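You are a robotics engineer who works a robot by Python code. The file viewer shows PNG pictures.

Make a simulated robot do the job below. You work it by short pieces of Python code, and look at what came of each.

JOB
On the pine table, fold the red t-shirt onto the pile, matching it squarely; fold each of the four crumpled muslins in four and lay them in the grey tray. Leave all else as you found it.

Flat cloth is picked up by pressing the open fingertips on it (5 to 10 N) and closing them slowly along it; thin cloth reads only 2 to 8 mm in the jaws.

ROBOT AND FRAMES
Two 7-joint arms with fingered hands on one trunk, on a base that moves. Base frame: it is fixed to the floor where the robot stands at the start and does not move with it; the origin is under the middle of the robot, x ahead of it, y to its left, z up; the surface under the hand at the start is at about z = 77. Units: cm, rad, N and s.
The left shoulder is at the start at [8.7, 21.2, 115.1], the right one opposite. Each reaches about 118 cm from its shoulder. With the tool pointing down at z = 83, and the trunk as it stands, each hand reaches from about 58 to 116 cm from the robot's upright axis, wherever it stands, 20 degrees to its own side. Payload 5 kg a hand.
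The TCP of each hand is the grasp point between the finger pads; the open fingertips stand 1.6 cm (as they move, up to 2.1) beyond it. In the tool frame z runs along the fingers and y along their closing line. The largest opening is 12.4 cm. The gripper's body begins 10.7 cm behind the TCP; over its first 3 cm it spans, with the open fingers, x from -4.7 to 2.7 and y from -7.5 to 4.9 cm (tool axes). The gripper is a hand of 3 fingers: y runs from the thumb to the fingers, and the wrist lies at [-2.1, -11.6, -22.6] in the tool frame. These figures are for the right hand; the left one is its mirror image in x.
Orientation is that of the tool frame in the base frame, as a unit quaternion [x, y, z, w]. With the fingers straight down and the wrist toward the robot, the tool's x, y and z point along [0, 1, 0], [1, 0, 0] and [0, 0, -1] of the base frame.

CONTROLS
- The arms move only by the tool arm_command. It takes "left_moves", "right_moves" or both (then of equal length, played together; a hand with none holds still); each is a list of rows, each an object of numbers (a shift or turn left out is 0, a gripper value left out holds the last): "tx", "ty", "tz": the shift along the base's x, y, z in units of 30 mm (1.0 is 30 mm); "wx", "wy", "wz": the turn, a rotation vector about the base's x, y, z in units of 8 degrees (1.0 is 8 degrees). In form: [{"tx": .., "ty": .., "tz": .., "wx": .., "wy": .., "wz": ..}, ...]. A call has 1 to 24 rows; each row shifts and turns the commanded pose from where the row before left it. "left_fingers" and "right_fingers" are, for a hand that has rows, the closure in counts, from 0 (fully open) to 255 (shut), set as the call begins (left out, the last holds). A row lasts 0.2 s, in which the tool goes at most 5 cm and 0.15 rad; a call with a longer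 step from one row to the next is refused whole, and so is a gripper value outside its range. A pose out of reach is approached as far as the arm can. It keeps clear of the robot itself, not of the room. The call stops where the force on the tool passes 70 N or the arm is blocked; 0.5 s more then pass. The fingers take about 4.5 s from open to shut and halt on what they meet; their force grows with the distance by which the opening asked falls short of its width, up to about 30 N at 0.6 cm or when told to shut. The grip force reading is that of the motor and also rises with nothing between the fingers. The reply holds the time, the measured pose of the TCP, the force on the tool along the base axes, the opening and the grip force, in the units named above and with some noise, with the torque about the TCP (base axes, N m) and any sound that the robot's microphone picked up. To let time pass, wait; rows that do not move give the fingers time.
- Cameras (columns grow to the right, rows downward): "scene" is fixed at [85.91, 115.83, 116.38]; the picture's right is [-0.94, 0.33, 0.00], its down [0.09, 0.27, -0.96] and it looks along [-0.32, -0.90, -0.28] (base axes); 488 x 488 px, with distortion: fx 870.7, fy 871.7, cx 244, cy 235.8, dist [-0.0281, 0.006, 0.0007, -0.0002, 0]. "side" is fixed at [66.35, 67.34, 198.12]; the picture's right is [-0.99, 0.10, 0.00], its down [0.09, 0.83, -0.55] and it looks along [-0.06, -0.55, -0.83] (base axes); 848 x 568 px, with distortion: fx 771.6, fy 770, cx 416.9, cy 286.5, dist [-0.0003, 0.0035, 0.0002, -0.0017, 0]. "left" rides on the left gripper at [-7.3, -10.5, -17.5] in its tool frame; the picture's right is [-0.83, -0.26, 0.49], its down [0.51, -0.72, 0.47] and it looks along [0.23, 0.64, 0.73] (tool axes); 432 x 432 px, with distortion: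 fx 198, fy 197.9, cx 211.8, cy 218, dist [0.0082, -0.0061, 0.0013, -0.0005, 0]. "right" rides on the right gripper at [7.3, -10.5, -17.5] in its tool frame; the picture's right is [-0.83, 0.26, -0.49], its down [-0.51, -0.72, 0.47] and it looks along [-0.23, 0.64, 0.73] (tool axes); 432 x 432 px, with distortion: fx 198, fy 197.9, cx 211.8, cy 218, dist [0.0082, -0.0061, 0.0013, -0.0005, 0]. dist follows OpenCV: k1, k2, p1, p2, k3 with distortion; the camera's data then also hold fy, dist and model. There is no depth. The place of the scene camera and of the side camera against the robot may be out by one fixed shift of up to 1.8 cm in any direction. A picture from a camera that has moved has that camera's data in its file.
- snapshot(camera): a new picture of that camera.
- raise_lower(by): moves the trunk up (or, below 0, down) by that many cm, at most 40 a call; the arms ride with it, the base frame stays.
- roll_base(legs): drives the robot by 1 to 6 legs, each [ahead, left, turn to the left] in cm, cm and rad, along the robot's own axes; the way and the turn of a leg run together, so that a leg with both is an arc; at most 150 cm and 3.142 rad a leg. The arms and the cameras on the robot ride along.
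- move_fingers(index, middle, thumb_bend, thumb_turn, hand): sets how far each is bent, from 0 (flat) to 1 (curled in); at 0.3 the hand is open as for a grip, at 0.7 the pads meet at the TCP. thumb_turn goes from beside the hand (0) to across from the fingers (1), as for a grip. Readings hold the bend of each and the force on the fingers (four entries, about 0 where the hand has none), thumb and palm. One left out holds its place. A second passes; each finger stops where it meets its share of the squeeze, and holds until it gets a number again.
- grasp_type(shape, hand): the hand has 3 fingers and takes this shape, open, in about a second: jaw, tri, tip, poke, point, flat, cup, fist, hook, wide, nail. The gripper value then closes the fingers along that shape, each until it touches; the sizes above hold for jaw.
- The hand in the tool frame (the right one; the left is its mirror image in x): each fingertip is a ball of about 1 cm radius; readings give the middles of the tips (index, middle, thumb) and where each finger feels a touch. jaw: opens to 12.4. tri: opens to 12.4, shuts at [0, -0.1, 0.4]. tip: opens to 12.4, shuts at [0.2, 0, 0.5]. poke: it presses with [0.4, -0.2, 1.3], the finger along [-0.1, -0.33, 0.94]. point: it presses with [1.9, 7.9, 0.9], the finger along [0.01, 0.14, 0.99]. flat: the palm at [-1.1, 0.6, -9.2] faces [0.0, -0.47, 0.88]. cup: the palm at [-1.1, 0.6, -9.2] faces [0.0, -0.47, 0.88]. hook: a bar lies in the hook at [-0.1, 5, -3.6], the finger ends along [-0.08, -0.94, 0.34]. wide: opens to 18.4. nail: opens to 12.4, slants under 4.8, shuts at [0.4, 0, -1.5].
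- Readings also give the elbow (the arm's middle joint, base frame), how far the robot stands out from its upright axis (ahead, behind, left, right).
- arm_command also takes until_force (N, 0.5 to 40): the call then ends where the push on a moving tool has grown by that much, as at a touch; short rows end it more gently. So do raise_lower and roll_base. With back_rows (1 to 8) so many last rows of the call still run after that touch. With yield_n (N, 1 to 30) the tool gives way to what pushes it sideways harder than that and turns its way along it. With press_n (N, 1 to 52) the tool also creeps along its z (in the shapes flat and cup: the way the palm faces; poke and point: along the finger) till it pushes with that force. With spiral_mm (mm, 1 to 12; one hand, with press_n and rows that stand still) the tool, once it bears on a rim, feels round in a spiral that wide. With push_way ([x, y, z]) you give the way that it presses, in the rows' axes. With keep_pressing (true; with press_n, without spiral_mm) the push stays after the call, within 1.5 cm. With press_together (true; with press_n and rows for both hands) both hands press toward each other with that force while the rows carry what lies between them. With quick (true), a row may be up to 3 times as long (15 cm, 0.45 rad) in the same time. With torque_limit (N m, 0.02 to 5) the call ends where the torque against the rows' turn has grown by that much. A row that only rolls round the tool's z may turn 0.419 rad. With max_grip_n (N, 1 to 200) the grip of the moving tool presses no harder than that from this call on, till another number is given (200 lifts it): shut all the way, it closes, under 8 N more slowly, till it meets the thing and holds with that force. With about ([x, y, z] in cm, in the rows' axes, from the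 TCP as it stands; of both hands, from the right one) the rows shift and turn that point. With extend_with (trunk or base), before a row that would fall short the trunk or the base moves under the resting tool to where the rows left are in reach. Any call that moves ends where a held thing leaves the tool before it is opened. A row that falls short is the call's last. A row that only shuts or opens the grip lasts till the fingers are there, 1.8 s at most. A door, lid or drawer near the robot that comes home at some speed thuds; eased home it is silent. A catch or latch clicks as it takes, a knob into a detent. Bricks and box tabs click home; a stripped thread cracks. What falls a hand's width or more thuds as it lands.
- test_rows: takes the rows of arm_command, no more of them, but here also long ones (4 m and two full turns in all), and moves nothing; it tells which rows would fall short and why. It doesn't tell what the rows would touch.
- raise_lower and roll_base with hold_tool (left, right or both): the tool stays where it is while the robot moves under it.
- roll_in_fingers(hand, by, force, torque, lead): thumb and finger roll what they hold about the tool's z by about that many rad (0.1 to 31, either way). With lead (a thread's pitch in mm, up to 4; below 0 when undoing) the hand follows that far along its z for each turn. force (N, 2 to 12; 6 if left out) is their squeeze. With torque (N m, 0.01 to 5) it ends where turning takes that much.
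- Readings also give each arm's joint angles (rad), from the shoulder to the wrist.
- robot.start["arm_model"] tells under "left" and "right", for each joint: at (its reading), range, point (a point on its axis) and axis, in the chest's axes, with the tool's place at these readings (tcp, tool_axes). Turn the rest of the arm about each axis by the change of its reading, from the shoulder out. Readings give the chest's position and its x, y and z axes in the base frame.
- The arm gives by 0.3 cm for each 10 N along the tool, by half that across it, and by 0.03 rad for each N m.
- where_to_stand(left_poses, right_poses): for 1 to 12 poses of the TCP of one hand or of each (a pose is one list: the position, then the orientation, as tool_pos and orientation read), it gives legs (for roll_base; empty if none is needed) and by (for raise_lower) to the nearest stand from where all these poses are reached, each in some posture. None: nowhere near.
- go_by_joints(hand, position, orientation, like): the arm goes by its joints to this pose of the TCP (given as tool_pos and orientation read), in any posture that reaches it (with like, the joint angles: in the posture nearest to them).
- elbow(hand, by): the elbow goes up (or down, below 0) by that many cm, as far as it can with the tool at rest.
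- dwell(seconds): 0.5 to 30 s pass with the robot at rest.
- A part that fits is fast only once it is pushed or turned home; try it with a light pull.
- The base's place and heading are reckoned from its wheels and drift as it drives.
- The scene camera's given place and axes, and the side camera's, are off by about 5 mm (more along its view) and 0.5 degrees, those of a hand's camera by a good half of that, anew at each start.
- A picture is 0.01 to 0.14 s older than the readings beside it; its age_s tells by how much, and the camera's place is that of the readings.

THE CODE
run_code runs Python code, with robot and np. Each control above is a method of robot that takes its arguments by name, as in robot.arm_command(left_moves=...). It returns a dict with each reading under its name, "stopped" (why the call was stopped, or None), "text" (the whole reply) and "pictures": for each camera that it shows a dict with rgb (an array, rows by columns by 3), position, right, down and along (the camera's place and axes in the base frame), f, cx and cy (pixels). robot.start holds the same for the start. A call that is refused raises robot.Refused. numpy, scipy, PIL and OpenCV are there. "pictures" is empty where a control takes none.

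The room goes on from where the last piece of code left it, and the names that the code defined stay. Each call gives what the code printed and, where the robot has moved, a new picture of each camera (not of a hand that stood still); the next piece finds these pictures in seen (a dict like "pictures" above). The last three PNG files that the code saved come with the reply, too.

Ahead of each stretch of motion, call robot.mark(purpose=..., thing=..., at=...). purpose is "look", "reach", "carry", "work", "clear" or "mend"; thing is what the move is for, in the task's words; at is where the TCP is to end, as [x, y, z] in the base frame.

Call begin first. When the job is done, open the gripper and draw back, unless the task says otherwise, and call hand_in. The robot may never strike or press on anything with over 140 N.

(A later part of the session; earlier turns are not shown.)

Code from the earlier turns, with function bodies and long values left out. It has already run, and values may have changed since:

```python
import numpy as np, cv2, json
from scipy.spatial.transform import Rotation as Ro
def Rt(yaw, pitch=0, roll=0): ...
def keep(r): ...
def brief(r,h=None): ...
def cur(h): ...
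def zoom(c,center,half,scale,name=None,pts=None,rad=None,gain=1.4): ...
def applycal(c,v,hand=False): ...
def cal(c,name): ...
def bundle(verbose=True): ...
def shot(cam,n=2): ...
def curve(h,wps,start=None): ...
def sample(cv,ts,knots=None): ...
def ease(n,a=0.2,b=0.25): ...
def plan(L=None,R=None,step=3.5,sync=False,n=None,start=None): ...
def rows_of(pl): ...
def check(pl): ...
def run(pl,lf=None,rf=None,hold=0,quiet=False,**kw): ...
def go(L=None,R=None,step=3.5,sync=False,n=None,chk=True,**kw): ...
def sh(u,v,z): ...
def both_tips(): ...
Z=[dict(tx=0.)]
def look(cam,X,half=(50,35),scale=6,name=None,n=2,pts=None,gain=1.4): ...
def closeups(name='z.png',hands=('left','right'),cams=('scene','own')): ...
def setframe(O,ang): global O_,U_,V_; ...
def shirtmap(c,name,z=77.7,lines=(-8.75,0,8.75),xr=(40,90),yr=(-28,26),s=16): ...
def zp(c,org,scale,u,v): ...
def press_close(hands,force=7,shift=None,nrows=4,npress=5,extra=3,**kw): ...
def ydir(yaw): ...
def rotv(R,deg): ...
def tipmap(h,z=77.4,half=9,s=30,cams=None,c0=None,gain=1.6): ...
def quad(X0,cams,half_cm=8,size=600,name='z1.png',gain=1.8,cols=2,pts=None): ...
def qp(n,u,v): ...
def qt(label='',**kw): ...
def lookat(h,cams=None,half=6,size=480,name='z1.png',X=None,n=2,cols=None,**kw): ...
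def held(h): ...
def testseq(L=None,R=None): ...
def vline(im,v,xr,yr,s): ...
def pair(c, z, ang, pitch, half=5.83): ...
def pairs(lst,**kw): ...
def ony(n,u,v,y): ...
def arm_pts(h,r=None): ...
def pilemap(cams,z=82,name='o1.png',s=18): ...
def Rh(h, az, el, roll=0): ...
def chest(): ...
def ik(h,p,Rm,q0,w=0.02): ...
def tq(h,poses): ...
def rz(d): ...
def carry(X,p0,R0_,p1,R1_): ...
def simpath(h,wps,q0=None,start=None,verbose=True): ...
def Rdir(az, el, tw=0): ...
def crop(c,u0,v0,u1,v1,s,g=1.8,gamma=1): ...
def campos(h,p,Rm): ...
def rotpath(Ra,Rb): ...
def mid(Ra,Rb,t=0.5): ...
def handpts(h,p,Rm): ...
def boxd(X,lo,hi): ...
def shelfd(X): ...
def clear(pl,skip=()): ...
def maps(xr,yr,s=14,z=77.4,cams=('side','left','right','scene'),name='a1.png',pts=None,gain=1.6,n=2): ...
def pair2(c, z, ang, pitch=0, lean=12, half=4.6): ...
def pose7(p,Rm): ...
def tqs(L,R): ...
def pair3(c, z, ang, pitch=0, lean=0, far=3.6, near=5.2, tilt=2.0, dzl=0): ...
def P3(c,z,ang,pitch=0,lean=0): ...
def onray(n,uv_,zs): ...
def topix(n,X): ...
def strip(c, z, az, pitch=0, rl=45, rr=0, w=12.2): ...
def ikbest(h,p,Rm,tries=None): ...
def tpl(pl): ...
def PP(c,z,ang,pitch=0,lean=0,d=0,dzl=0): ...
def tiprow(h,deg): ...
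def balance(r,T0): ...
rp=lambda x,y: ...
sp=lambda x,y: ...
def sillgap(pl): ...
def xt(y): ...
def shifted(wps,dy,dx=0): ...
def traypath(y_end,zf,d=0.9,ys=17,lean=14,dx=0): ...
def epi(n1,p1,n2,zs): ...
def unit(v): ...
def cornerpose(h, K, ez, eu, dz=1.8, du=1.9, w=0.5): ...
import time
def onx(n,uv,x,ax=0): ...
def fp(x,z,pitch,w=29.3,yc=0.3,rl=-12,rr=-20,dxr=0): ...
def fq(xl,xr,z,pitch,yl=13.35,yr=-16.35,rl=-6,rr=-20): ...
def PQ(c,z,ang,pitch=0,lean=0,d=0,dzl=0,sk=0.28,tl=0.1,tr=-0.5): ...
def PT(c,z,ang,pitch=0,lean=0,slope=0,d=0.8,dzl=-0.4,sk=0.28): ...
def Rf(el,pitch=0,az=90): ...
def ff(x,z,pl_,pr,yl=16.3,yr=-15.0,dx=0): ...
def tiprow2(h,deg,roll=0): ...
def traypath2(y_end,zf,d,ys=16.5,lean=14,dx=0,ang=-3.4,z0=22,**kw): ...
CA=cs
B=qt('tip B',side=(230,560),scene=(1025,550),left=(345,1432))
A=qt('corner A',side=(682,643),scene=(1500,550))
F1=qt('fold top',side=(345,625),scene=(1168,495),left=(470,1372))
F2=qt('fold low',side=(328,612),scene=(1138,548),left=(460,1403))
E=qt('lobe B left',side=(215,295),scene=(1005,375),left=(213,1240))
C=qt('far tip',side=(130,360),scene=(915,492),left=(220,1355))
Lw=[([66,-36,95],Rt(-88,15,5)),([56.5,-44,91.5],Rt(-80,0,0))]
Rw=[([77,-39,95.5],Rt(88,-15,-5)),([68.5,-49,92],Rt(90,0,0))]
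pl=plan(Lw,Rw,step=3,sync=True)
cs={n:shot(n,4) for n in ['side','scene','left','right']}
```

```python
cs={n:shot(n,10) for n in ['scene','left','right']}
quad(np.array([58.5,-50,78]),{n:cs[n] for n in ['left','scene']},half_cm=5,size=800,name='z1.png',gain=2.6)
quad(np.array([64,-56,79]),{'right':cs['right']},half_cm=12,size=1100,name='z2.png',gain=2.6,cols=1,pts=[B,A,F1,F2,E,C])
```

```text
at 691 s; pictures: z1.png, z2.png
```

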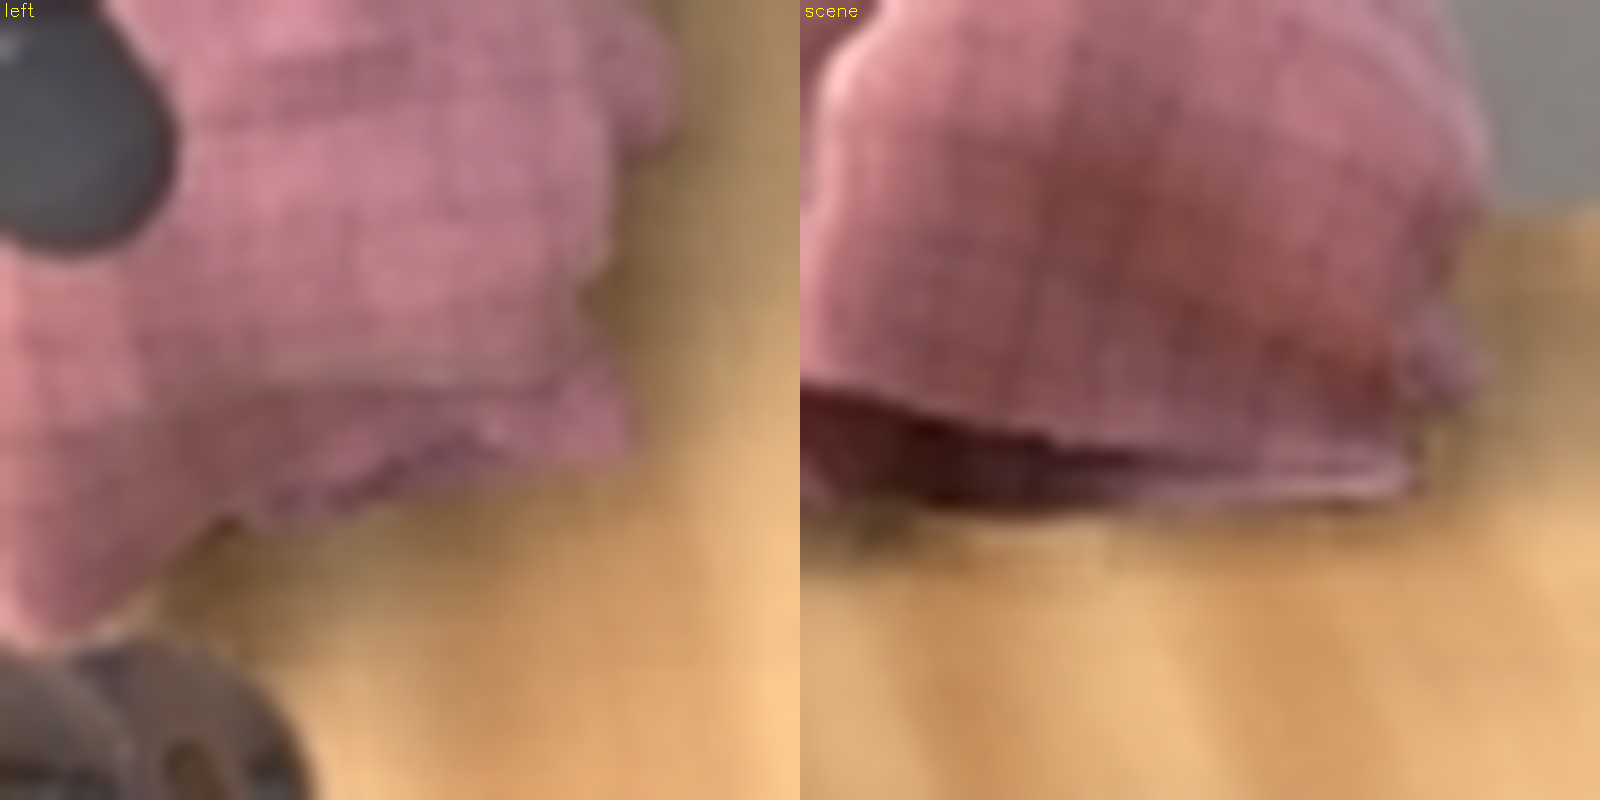

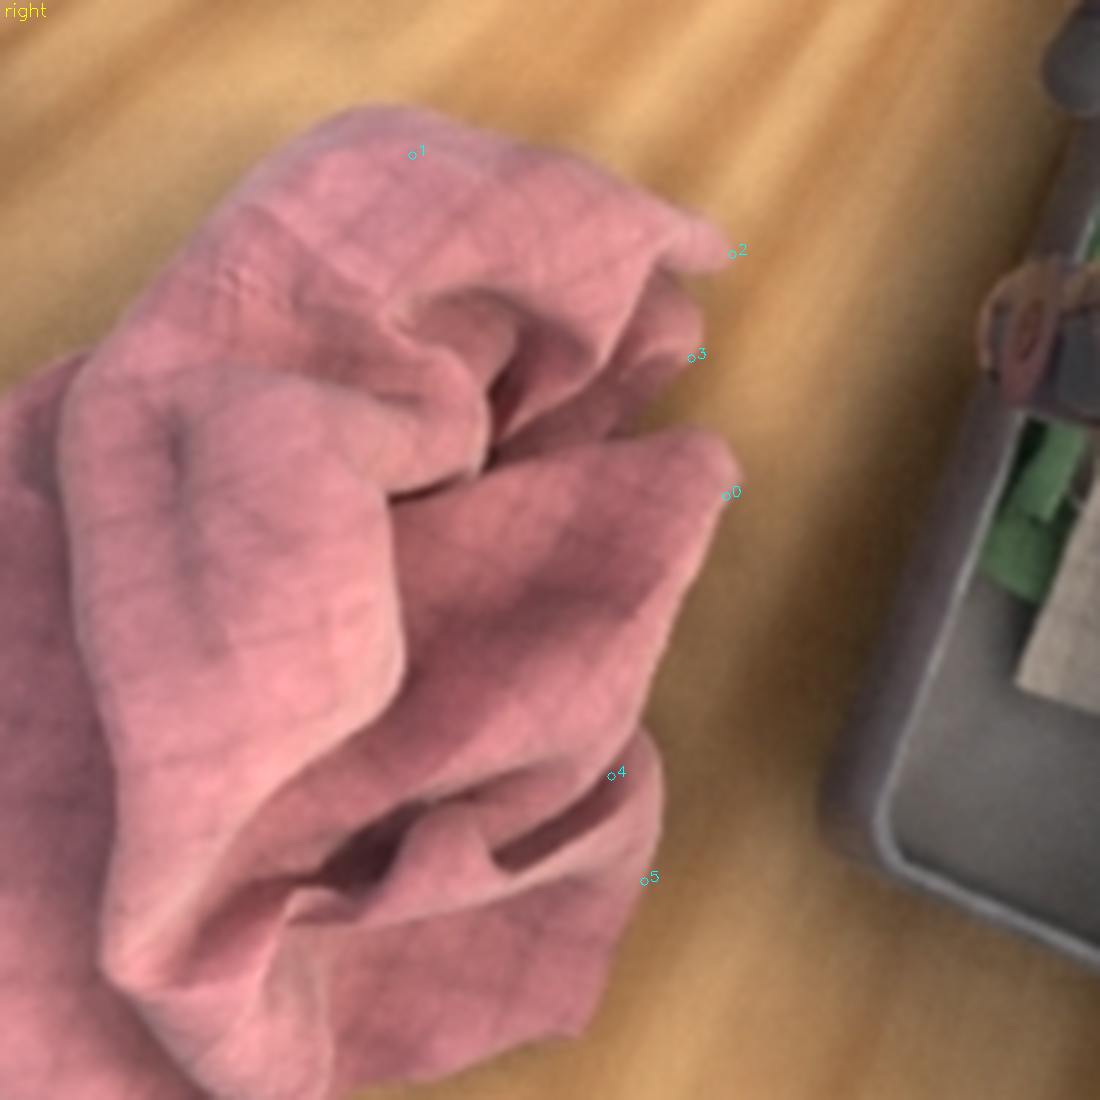

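```python
for z in (77.3,78,79): print(z,onx('right',(580,1035),z,2),onx('right',(660,800),z,2),onx('right',(735,475),z,2),onx('right',(330,1090),z,2))
Cc=onx('right',(580,1035),77.5,2)
quad(np.array([67,-60,78]),{'side':CA['side'],'scene':CA['scene'],'left':CA['left'],'right':cs['right']},half_cm=7,size=700,name='z2.png',gain=2.6,pts=[Cc,B,E])
Lw=[([60,-49,91],Rt(-40)),([65.6,-54.8,86],Rt(0))]
Rw=[([69,-61,93.5],Rt(50)),([68,-71,93],Rt(0))]
pl=plan(Lw,Rw,step=3,sync=True); print(tpl(pl)); clear(pl)
print(tqs(Lw+[([65.6,-54.9,78.5],Rt(0))],Rw+[Rw[-1]]))
```

```text
77.3 [ 69.  -63.1  77.3] [ 68.6 -59.3  77.3] [ 67.1 -52.8  77.3] [ 65.1 -64.7  77.3]
78 [ 68.8 -63.   78. ] [ 68.5 -59.3  78. ] [ 67. -53.  78.] [ 65.  -64.6  78. ]
79 [ 68.6 -62.9  79. ] [ 68.3 -59.3  79. ] [ 66.8 -53.2  79. ] [ 64.9 -64.5  79. ]
OK
left {}
right {}
OK
at 691 s; pictures: scene, side, z2.png
```

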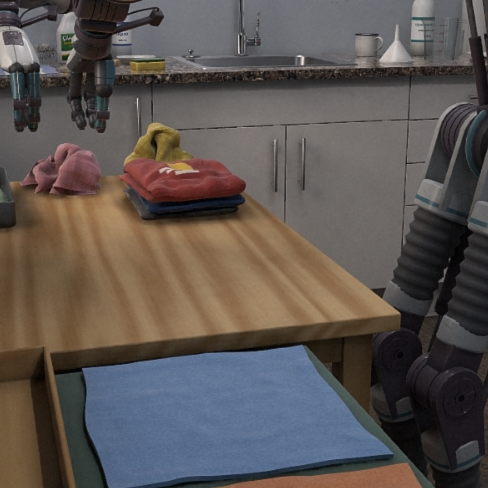

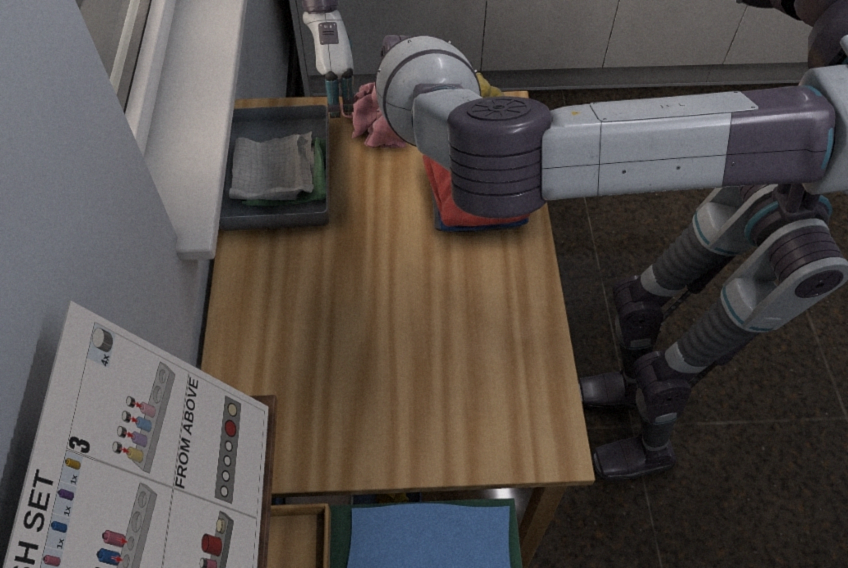

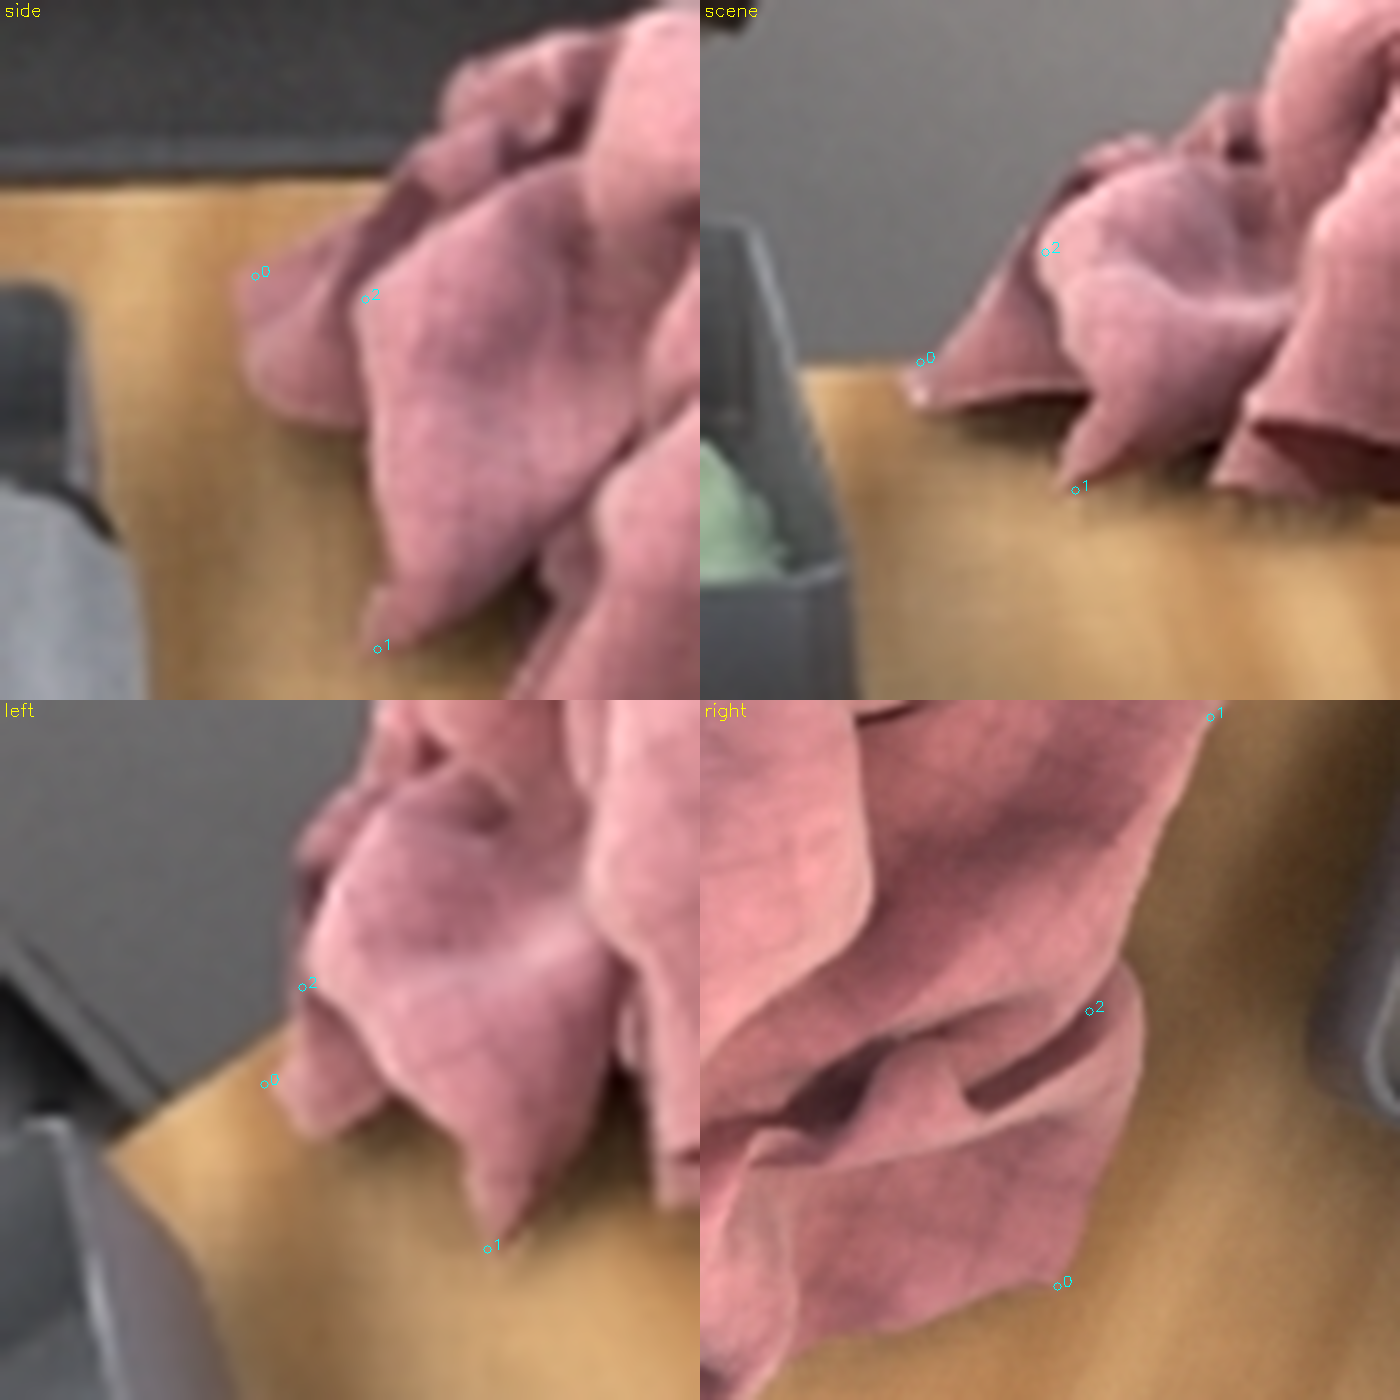

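```python
quad(np.array([57.5,-51.5,79.5]),{'side':CA['side'],'scene':CA['scene'],'left':cs['left'],'right':cs['right']},half_cm=6,size=700,name='z2.png',gain=2.6,pts=[A,[57.2,-50.8,77.5],[57.2,-50.8,81],[55,-53,77.3],[59.3,-48.3,77.3]])
for yaw in (20,30,45):
    Lw=[([56.5,-47,90],Rt(-20)),([57,-50.5,86],Rt(yaw)),([57,-50.5,78.7],Rt(yaw))]
    Rw=[([71,-56,94],Rt(85)),([73,-62,95],Rt(75)),([73,-62,95],Rt(75))]
    print(yaw,tqs(Lw,Rw))
```

```text
20 OK
30 OK
45 left hand would fall short: row 2, 3 (row 2: joint 2 at its end (1 is at the shoulder); short by 0.3 cm and 0.07 rad; the last pose is in reach with the trunk moved by -15.0 cm; with extend_with the robot looks
at 691 s; pictures: scene, side, z2.png
```

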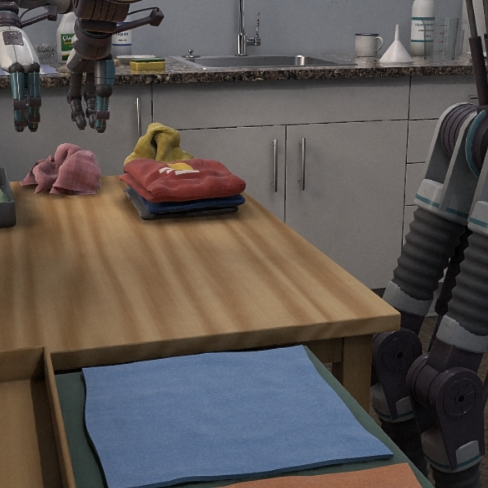

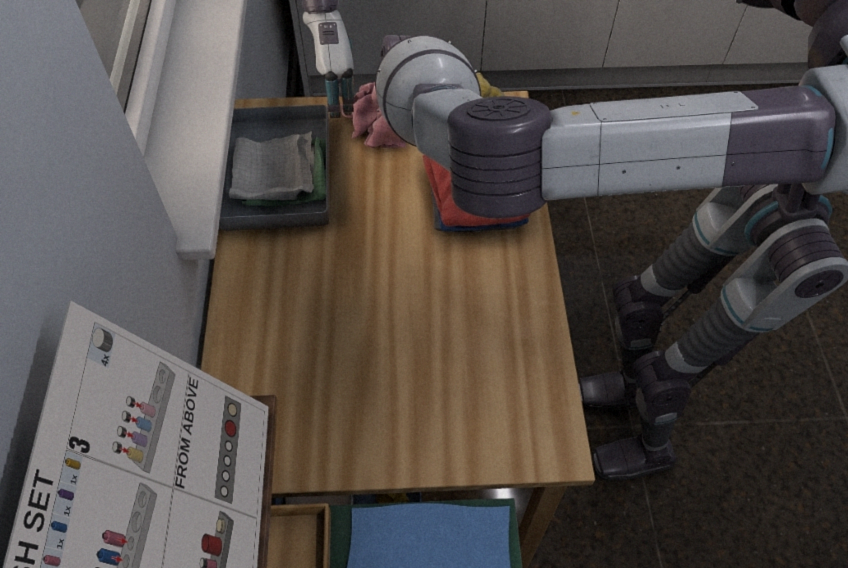

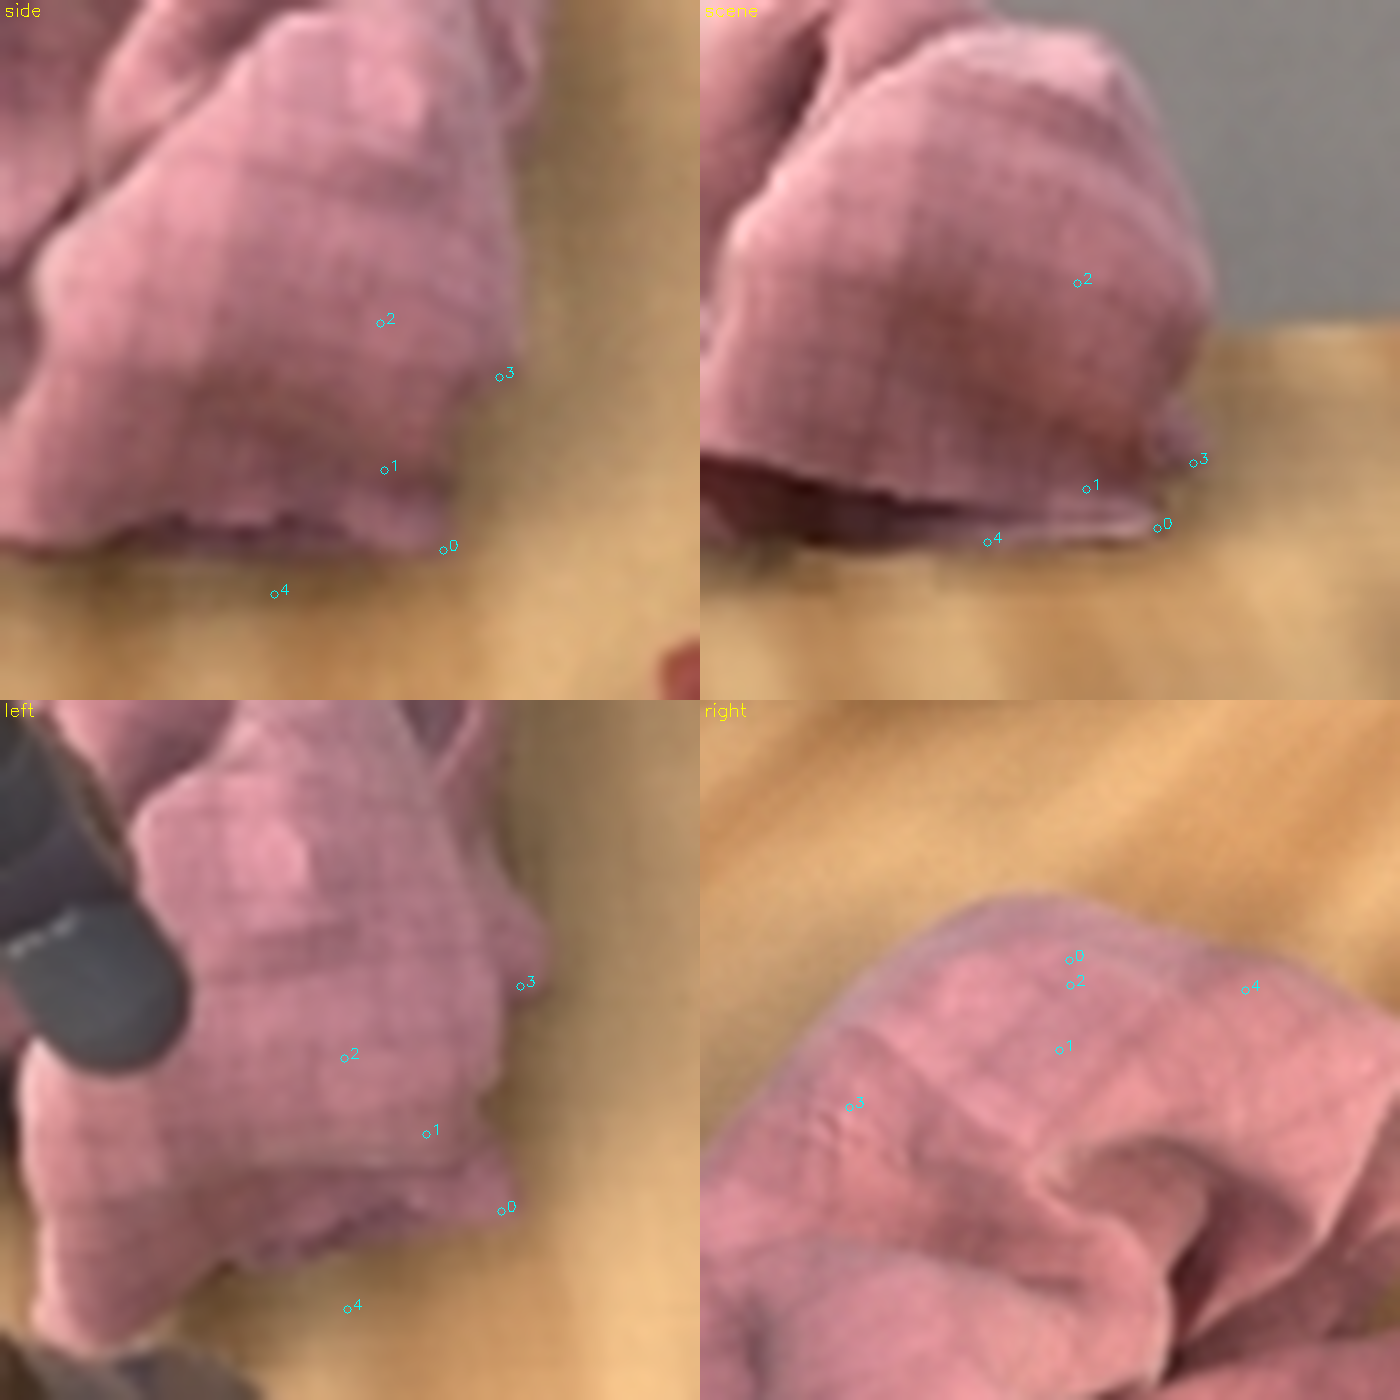

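```python
Lw=[([56.5,-47,90],Rt(-20)),([57.1,-50.3,85.5],Rt(28)),([57.1,-50.9,79.3],Rt(28))]
Rw=[([70,-54,93.5],Rt(87)),([72,-59,94.5],Rt(80)),([72.5,-60,94.5],Rt(78))]
pl=plan(Lw,Rw,step=2.5,sync=True); print(tpl(pl)); clear(pl)
robot.mark(purpose='reach',thing='pink muslin',at=[57.1,-50.9,78.6])
r=run(pl,lf=155)
cs={n:shot(n,3) for n in ['side','scene','left','right']}
quad(np.array([58.5,-52,79.5]),cs,half_cm=9,size=700,name='z1.png',gain=2.4)
```

```text
OK
left {'table': (6.2, 'thumb', 19), 'pile': (3.2, 'body', 19)}
right {}
t=694.8 stop=None 
 l p=[57.03, -50.87, 79.3] F=[-1.1, 0.4, 0.7] open=4.75 gf=0.1 ff=[0.0, 0.0, 0.0, 0.0, 0.1, 0.0] elb=[36.0, -12.0, 110.0] 
 r p=[72.47, -59.94, 94.45] F=[-0.7, 0.3, 0.7] open=3.14 gf=0.1 ff=[0.0, 0.0, 0.1, 0.0, 0.0, 0.0] elb=[29.0, -72.0, 126.0]
at 695 s; pictures: scene, right, left, side, z1.png
```

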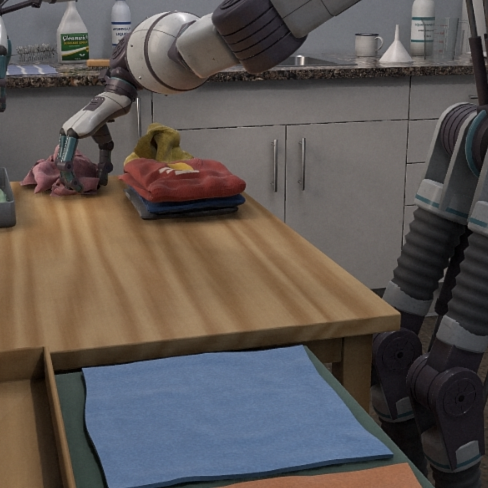

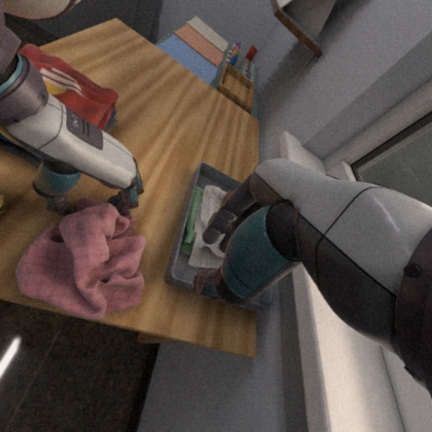

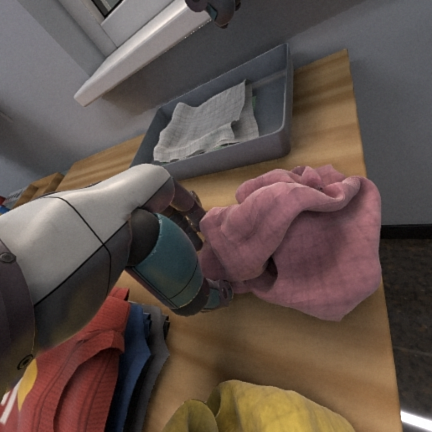

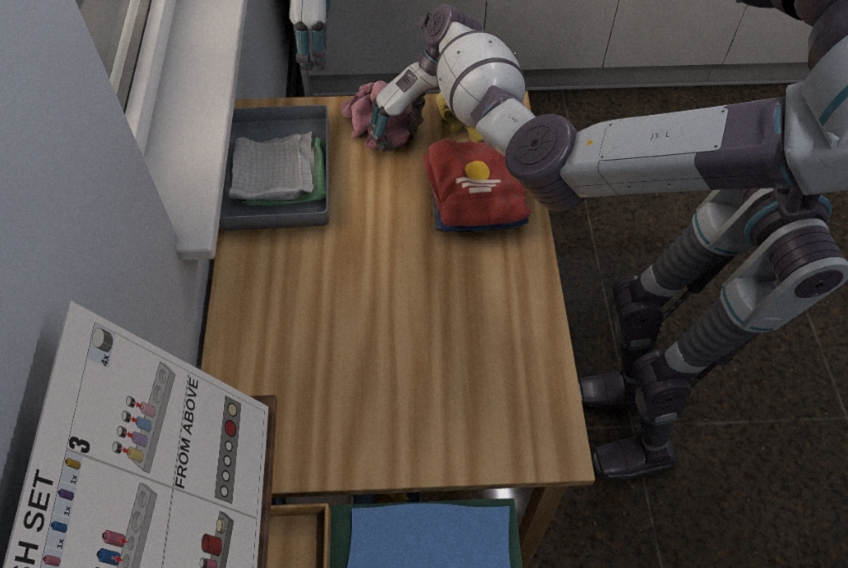

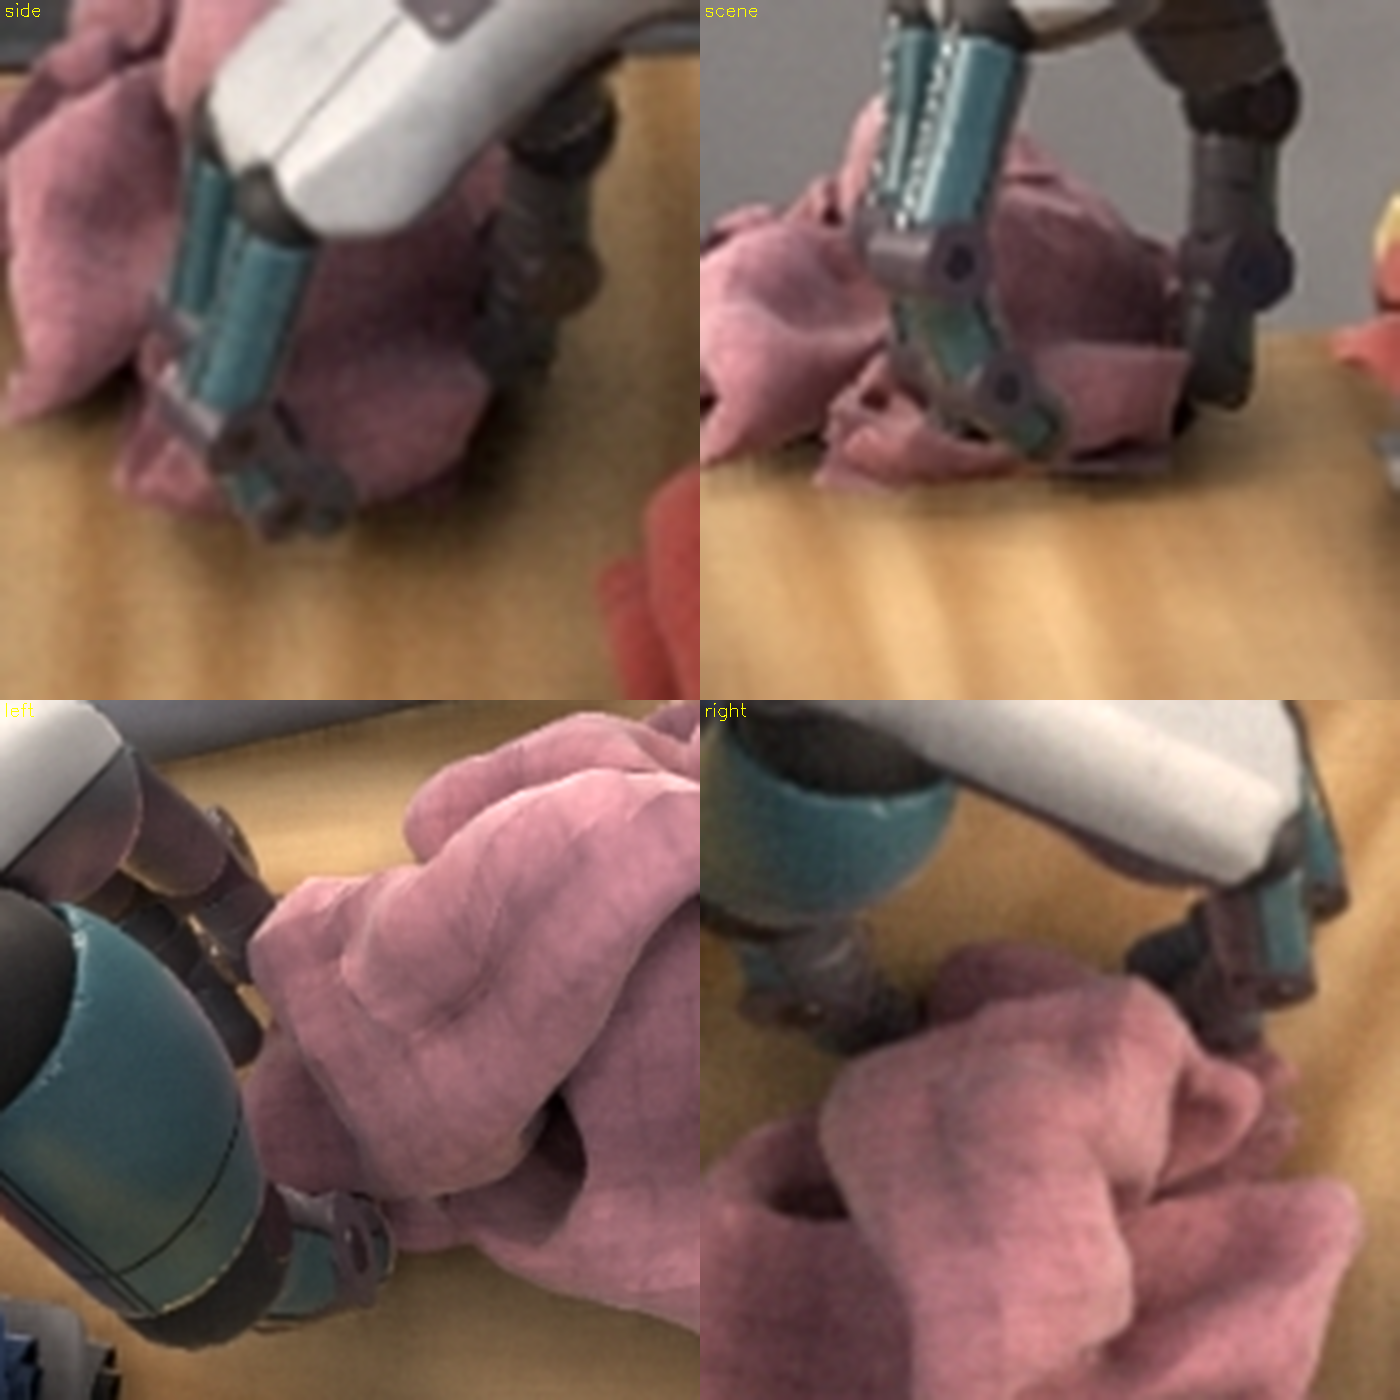

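```python
r=keep(robot.arm_command(left_moves=[dict(tz=-0.1)]+Z*6,left_fingers=255)); brief(r,'left')
robot.mark(purpose='work',thing='pink muslin',at=[58,-37,89])
r=go(L=[([57.3,-49,83.5],Rt(24)),([58,-38,89],Rt(5))],step=2.2)
time.sleep(1)
cs={n:shot(n,3) for n in ['side','scene','left','right']}
quad(np.array([62,-49,81.5]),cs,half_cm=17,size=800,name='z1.png',gain=2.4)
```

```text
t=696.7 stop=None 
 l p=[57.06, -50.88, 78.94] F=[-0.8, 0.6, 1.0] open=0.00 gf=0.1 ff=[0.0, 0.1, 0.0, 0.0, 0.0, 0.0] elb=[36.0, -12.0, 110.0]
t=699.5 stop=None 
 l p=[58.04, -37.97, 89.0] F=[-0.8, 0.6, 0.1] open=0.00 gf=29.7 ff=[0.0, 0.0, 0.0, 0.0, 0.0, 0.0] elb=[44.0, 7.0, 113.0]
at 700 s; pictures: scene, left, side, z1.png
```

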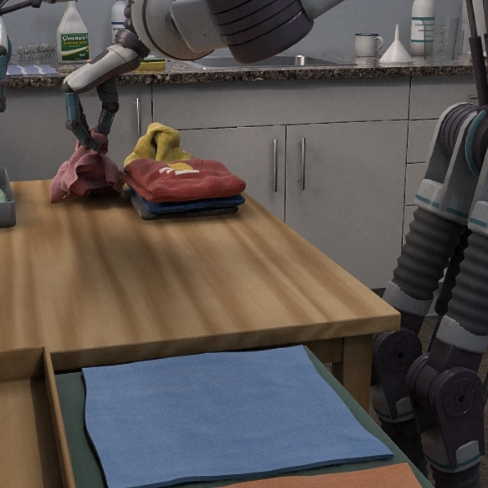

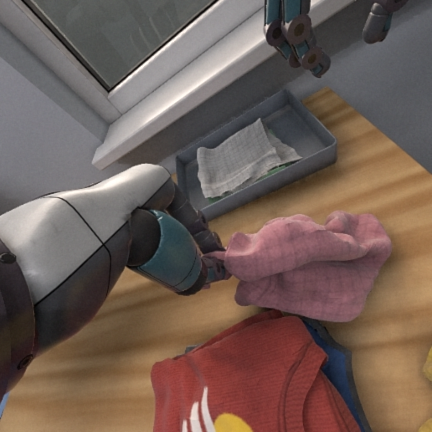

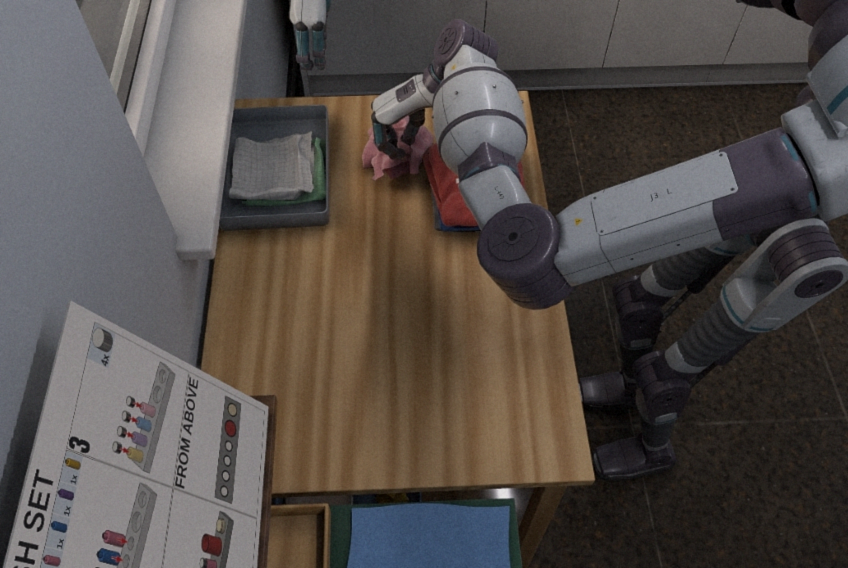

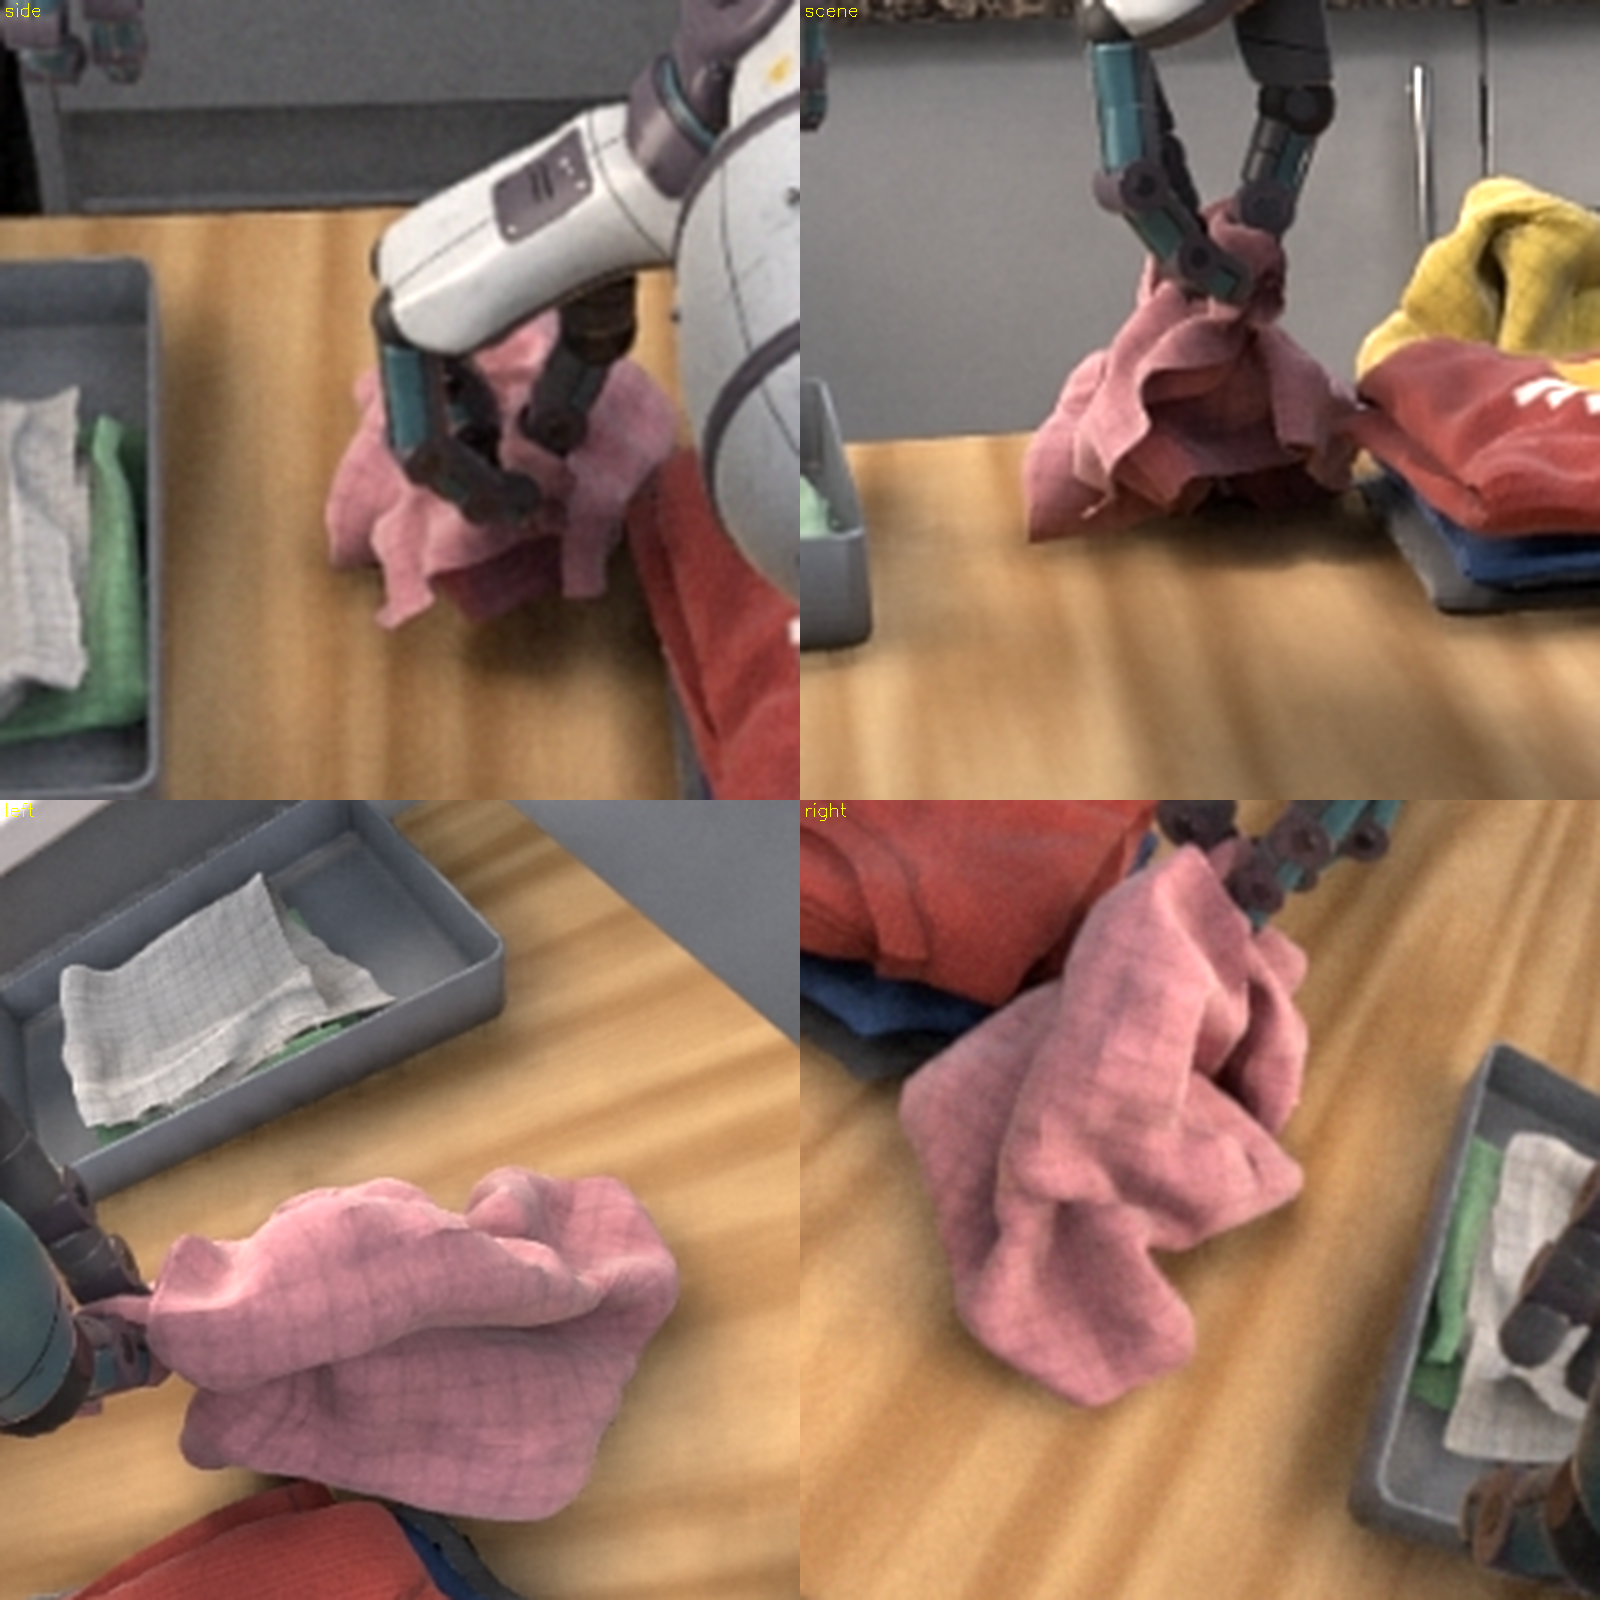

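```python
Lw=[([59.5,-28,101],Rt(0,5)),([61,-14,116],Rt(-5,15)),([61,-8,124],Rt(-10,22))]
Rw=[([70,-54,97],Rt(50,-4,8)),([66,-44,100],Rt(15,-10,25)),([63,-35,101],Rh('right',105,-40))]
pl=plan(Lw,Rw,step=3.2,sync=True); print(tpl(pl)); clear(pl)
if tpl(pl)=='OK':
    robot.mark(purpose='work',thing='pink muslin',at=[61,-8,124])
    r=run(pl,rf=150)
    time.sleep(3)
    cs={n:shot(n,3) for n in ['side','scene','left','right']}
    quad(np.array([61,-8,102]),cs,half_cm=26,size=800,name='z1.png',gain=2.4)
```

```text
OK
left {'pile': (7.6, 'thumb', 0)}
right {}
t=704.7 stop=None 
 l p=[60.94, -8.04, 124.05] F=[-1.0, 0.4, 0.3] open=0.00 gf=30.3 ff=[0.0, 0.0, 0.1, 0.1, 0.0, 0.0] elb=[38.0, 41.0, 132.0] 
 r p=[63.03, -35.01, 101.07] F=[-0.3, -0.6, 1.1] open=4.85 gf=0.0 ff=[0.0, 0.1, 0.1, 0.1, 0.0, 0.1] elb=[20.0, -77.0, 127.0]
at 706 s; pictures: scene, right, left, side, z1.png
```

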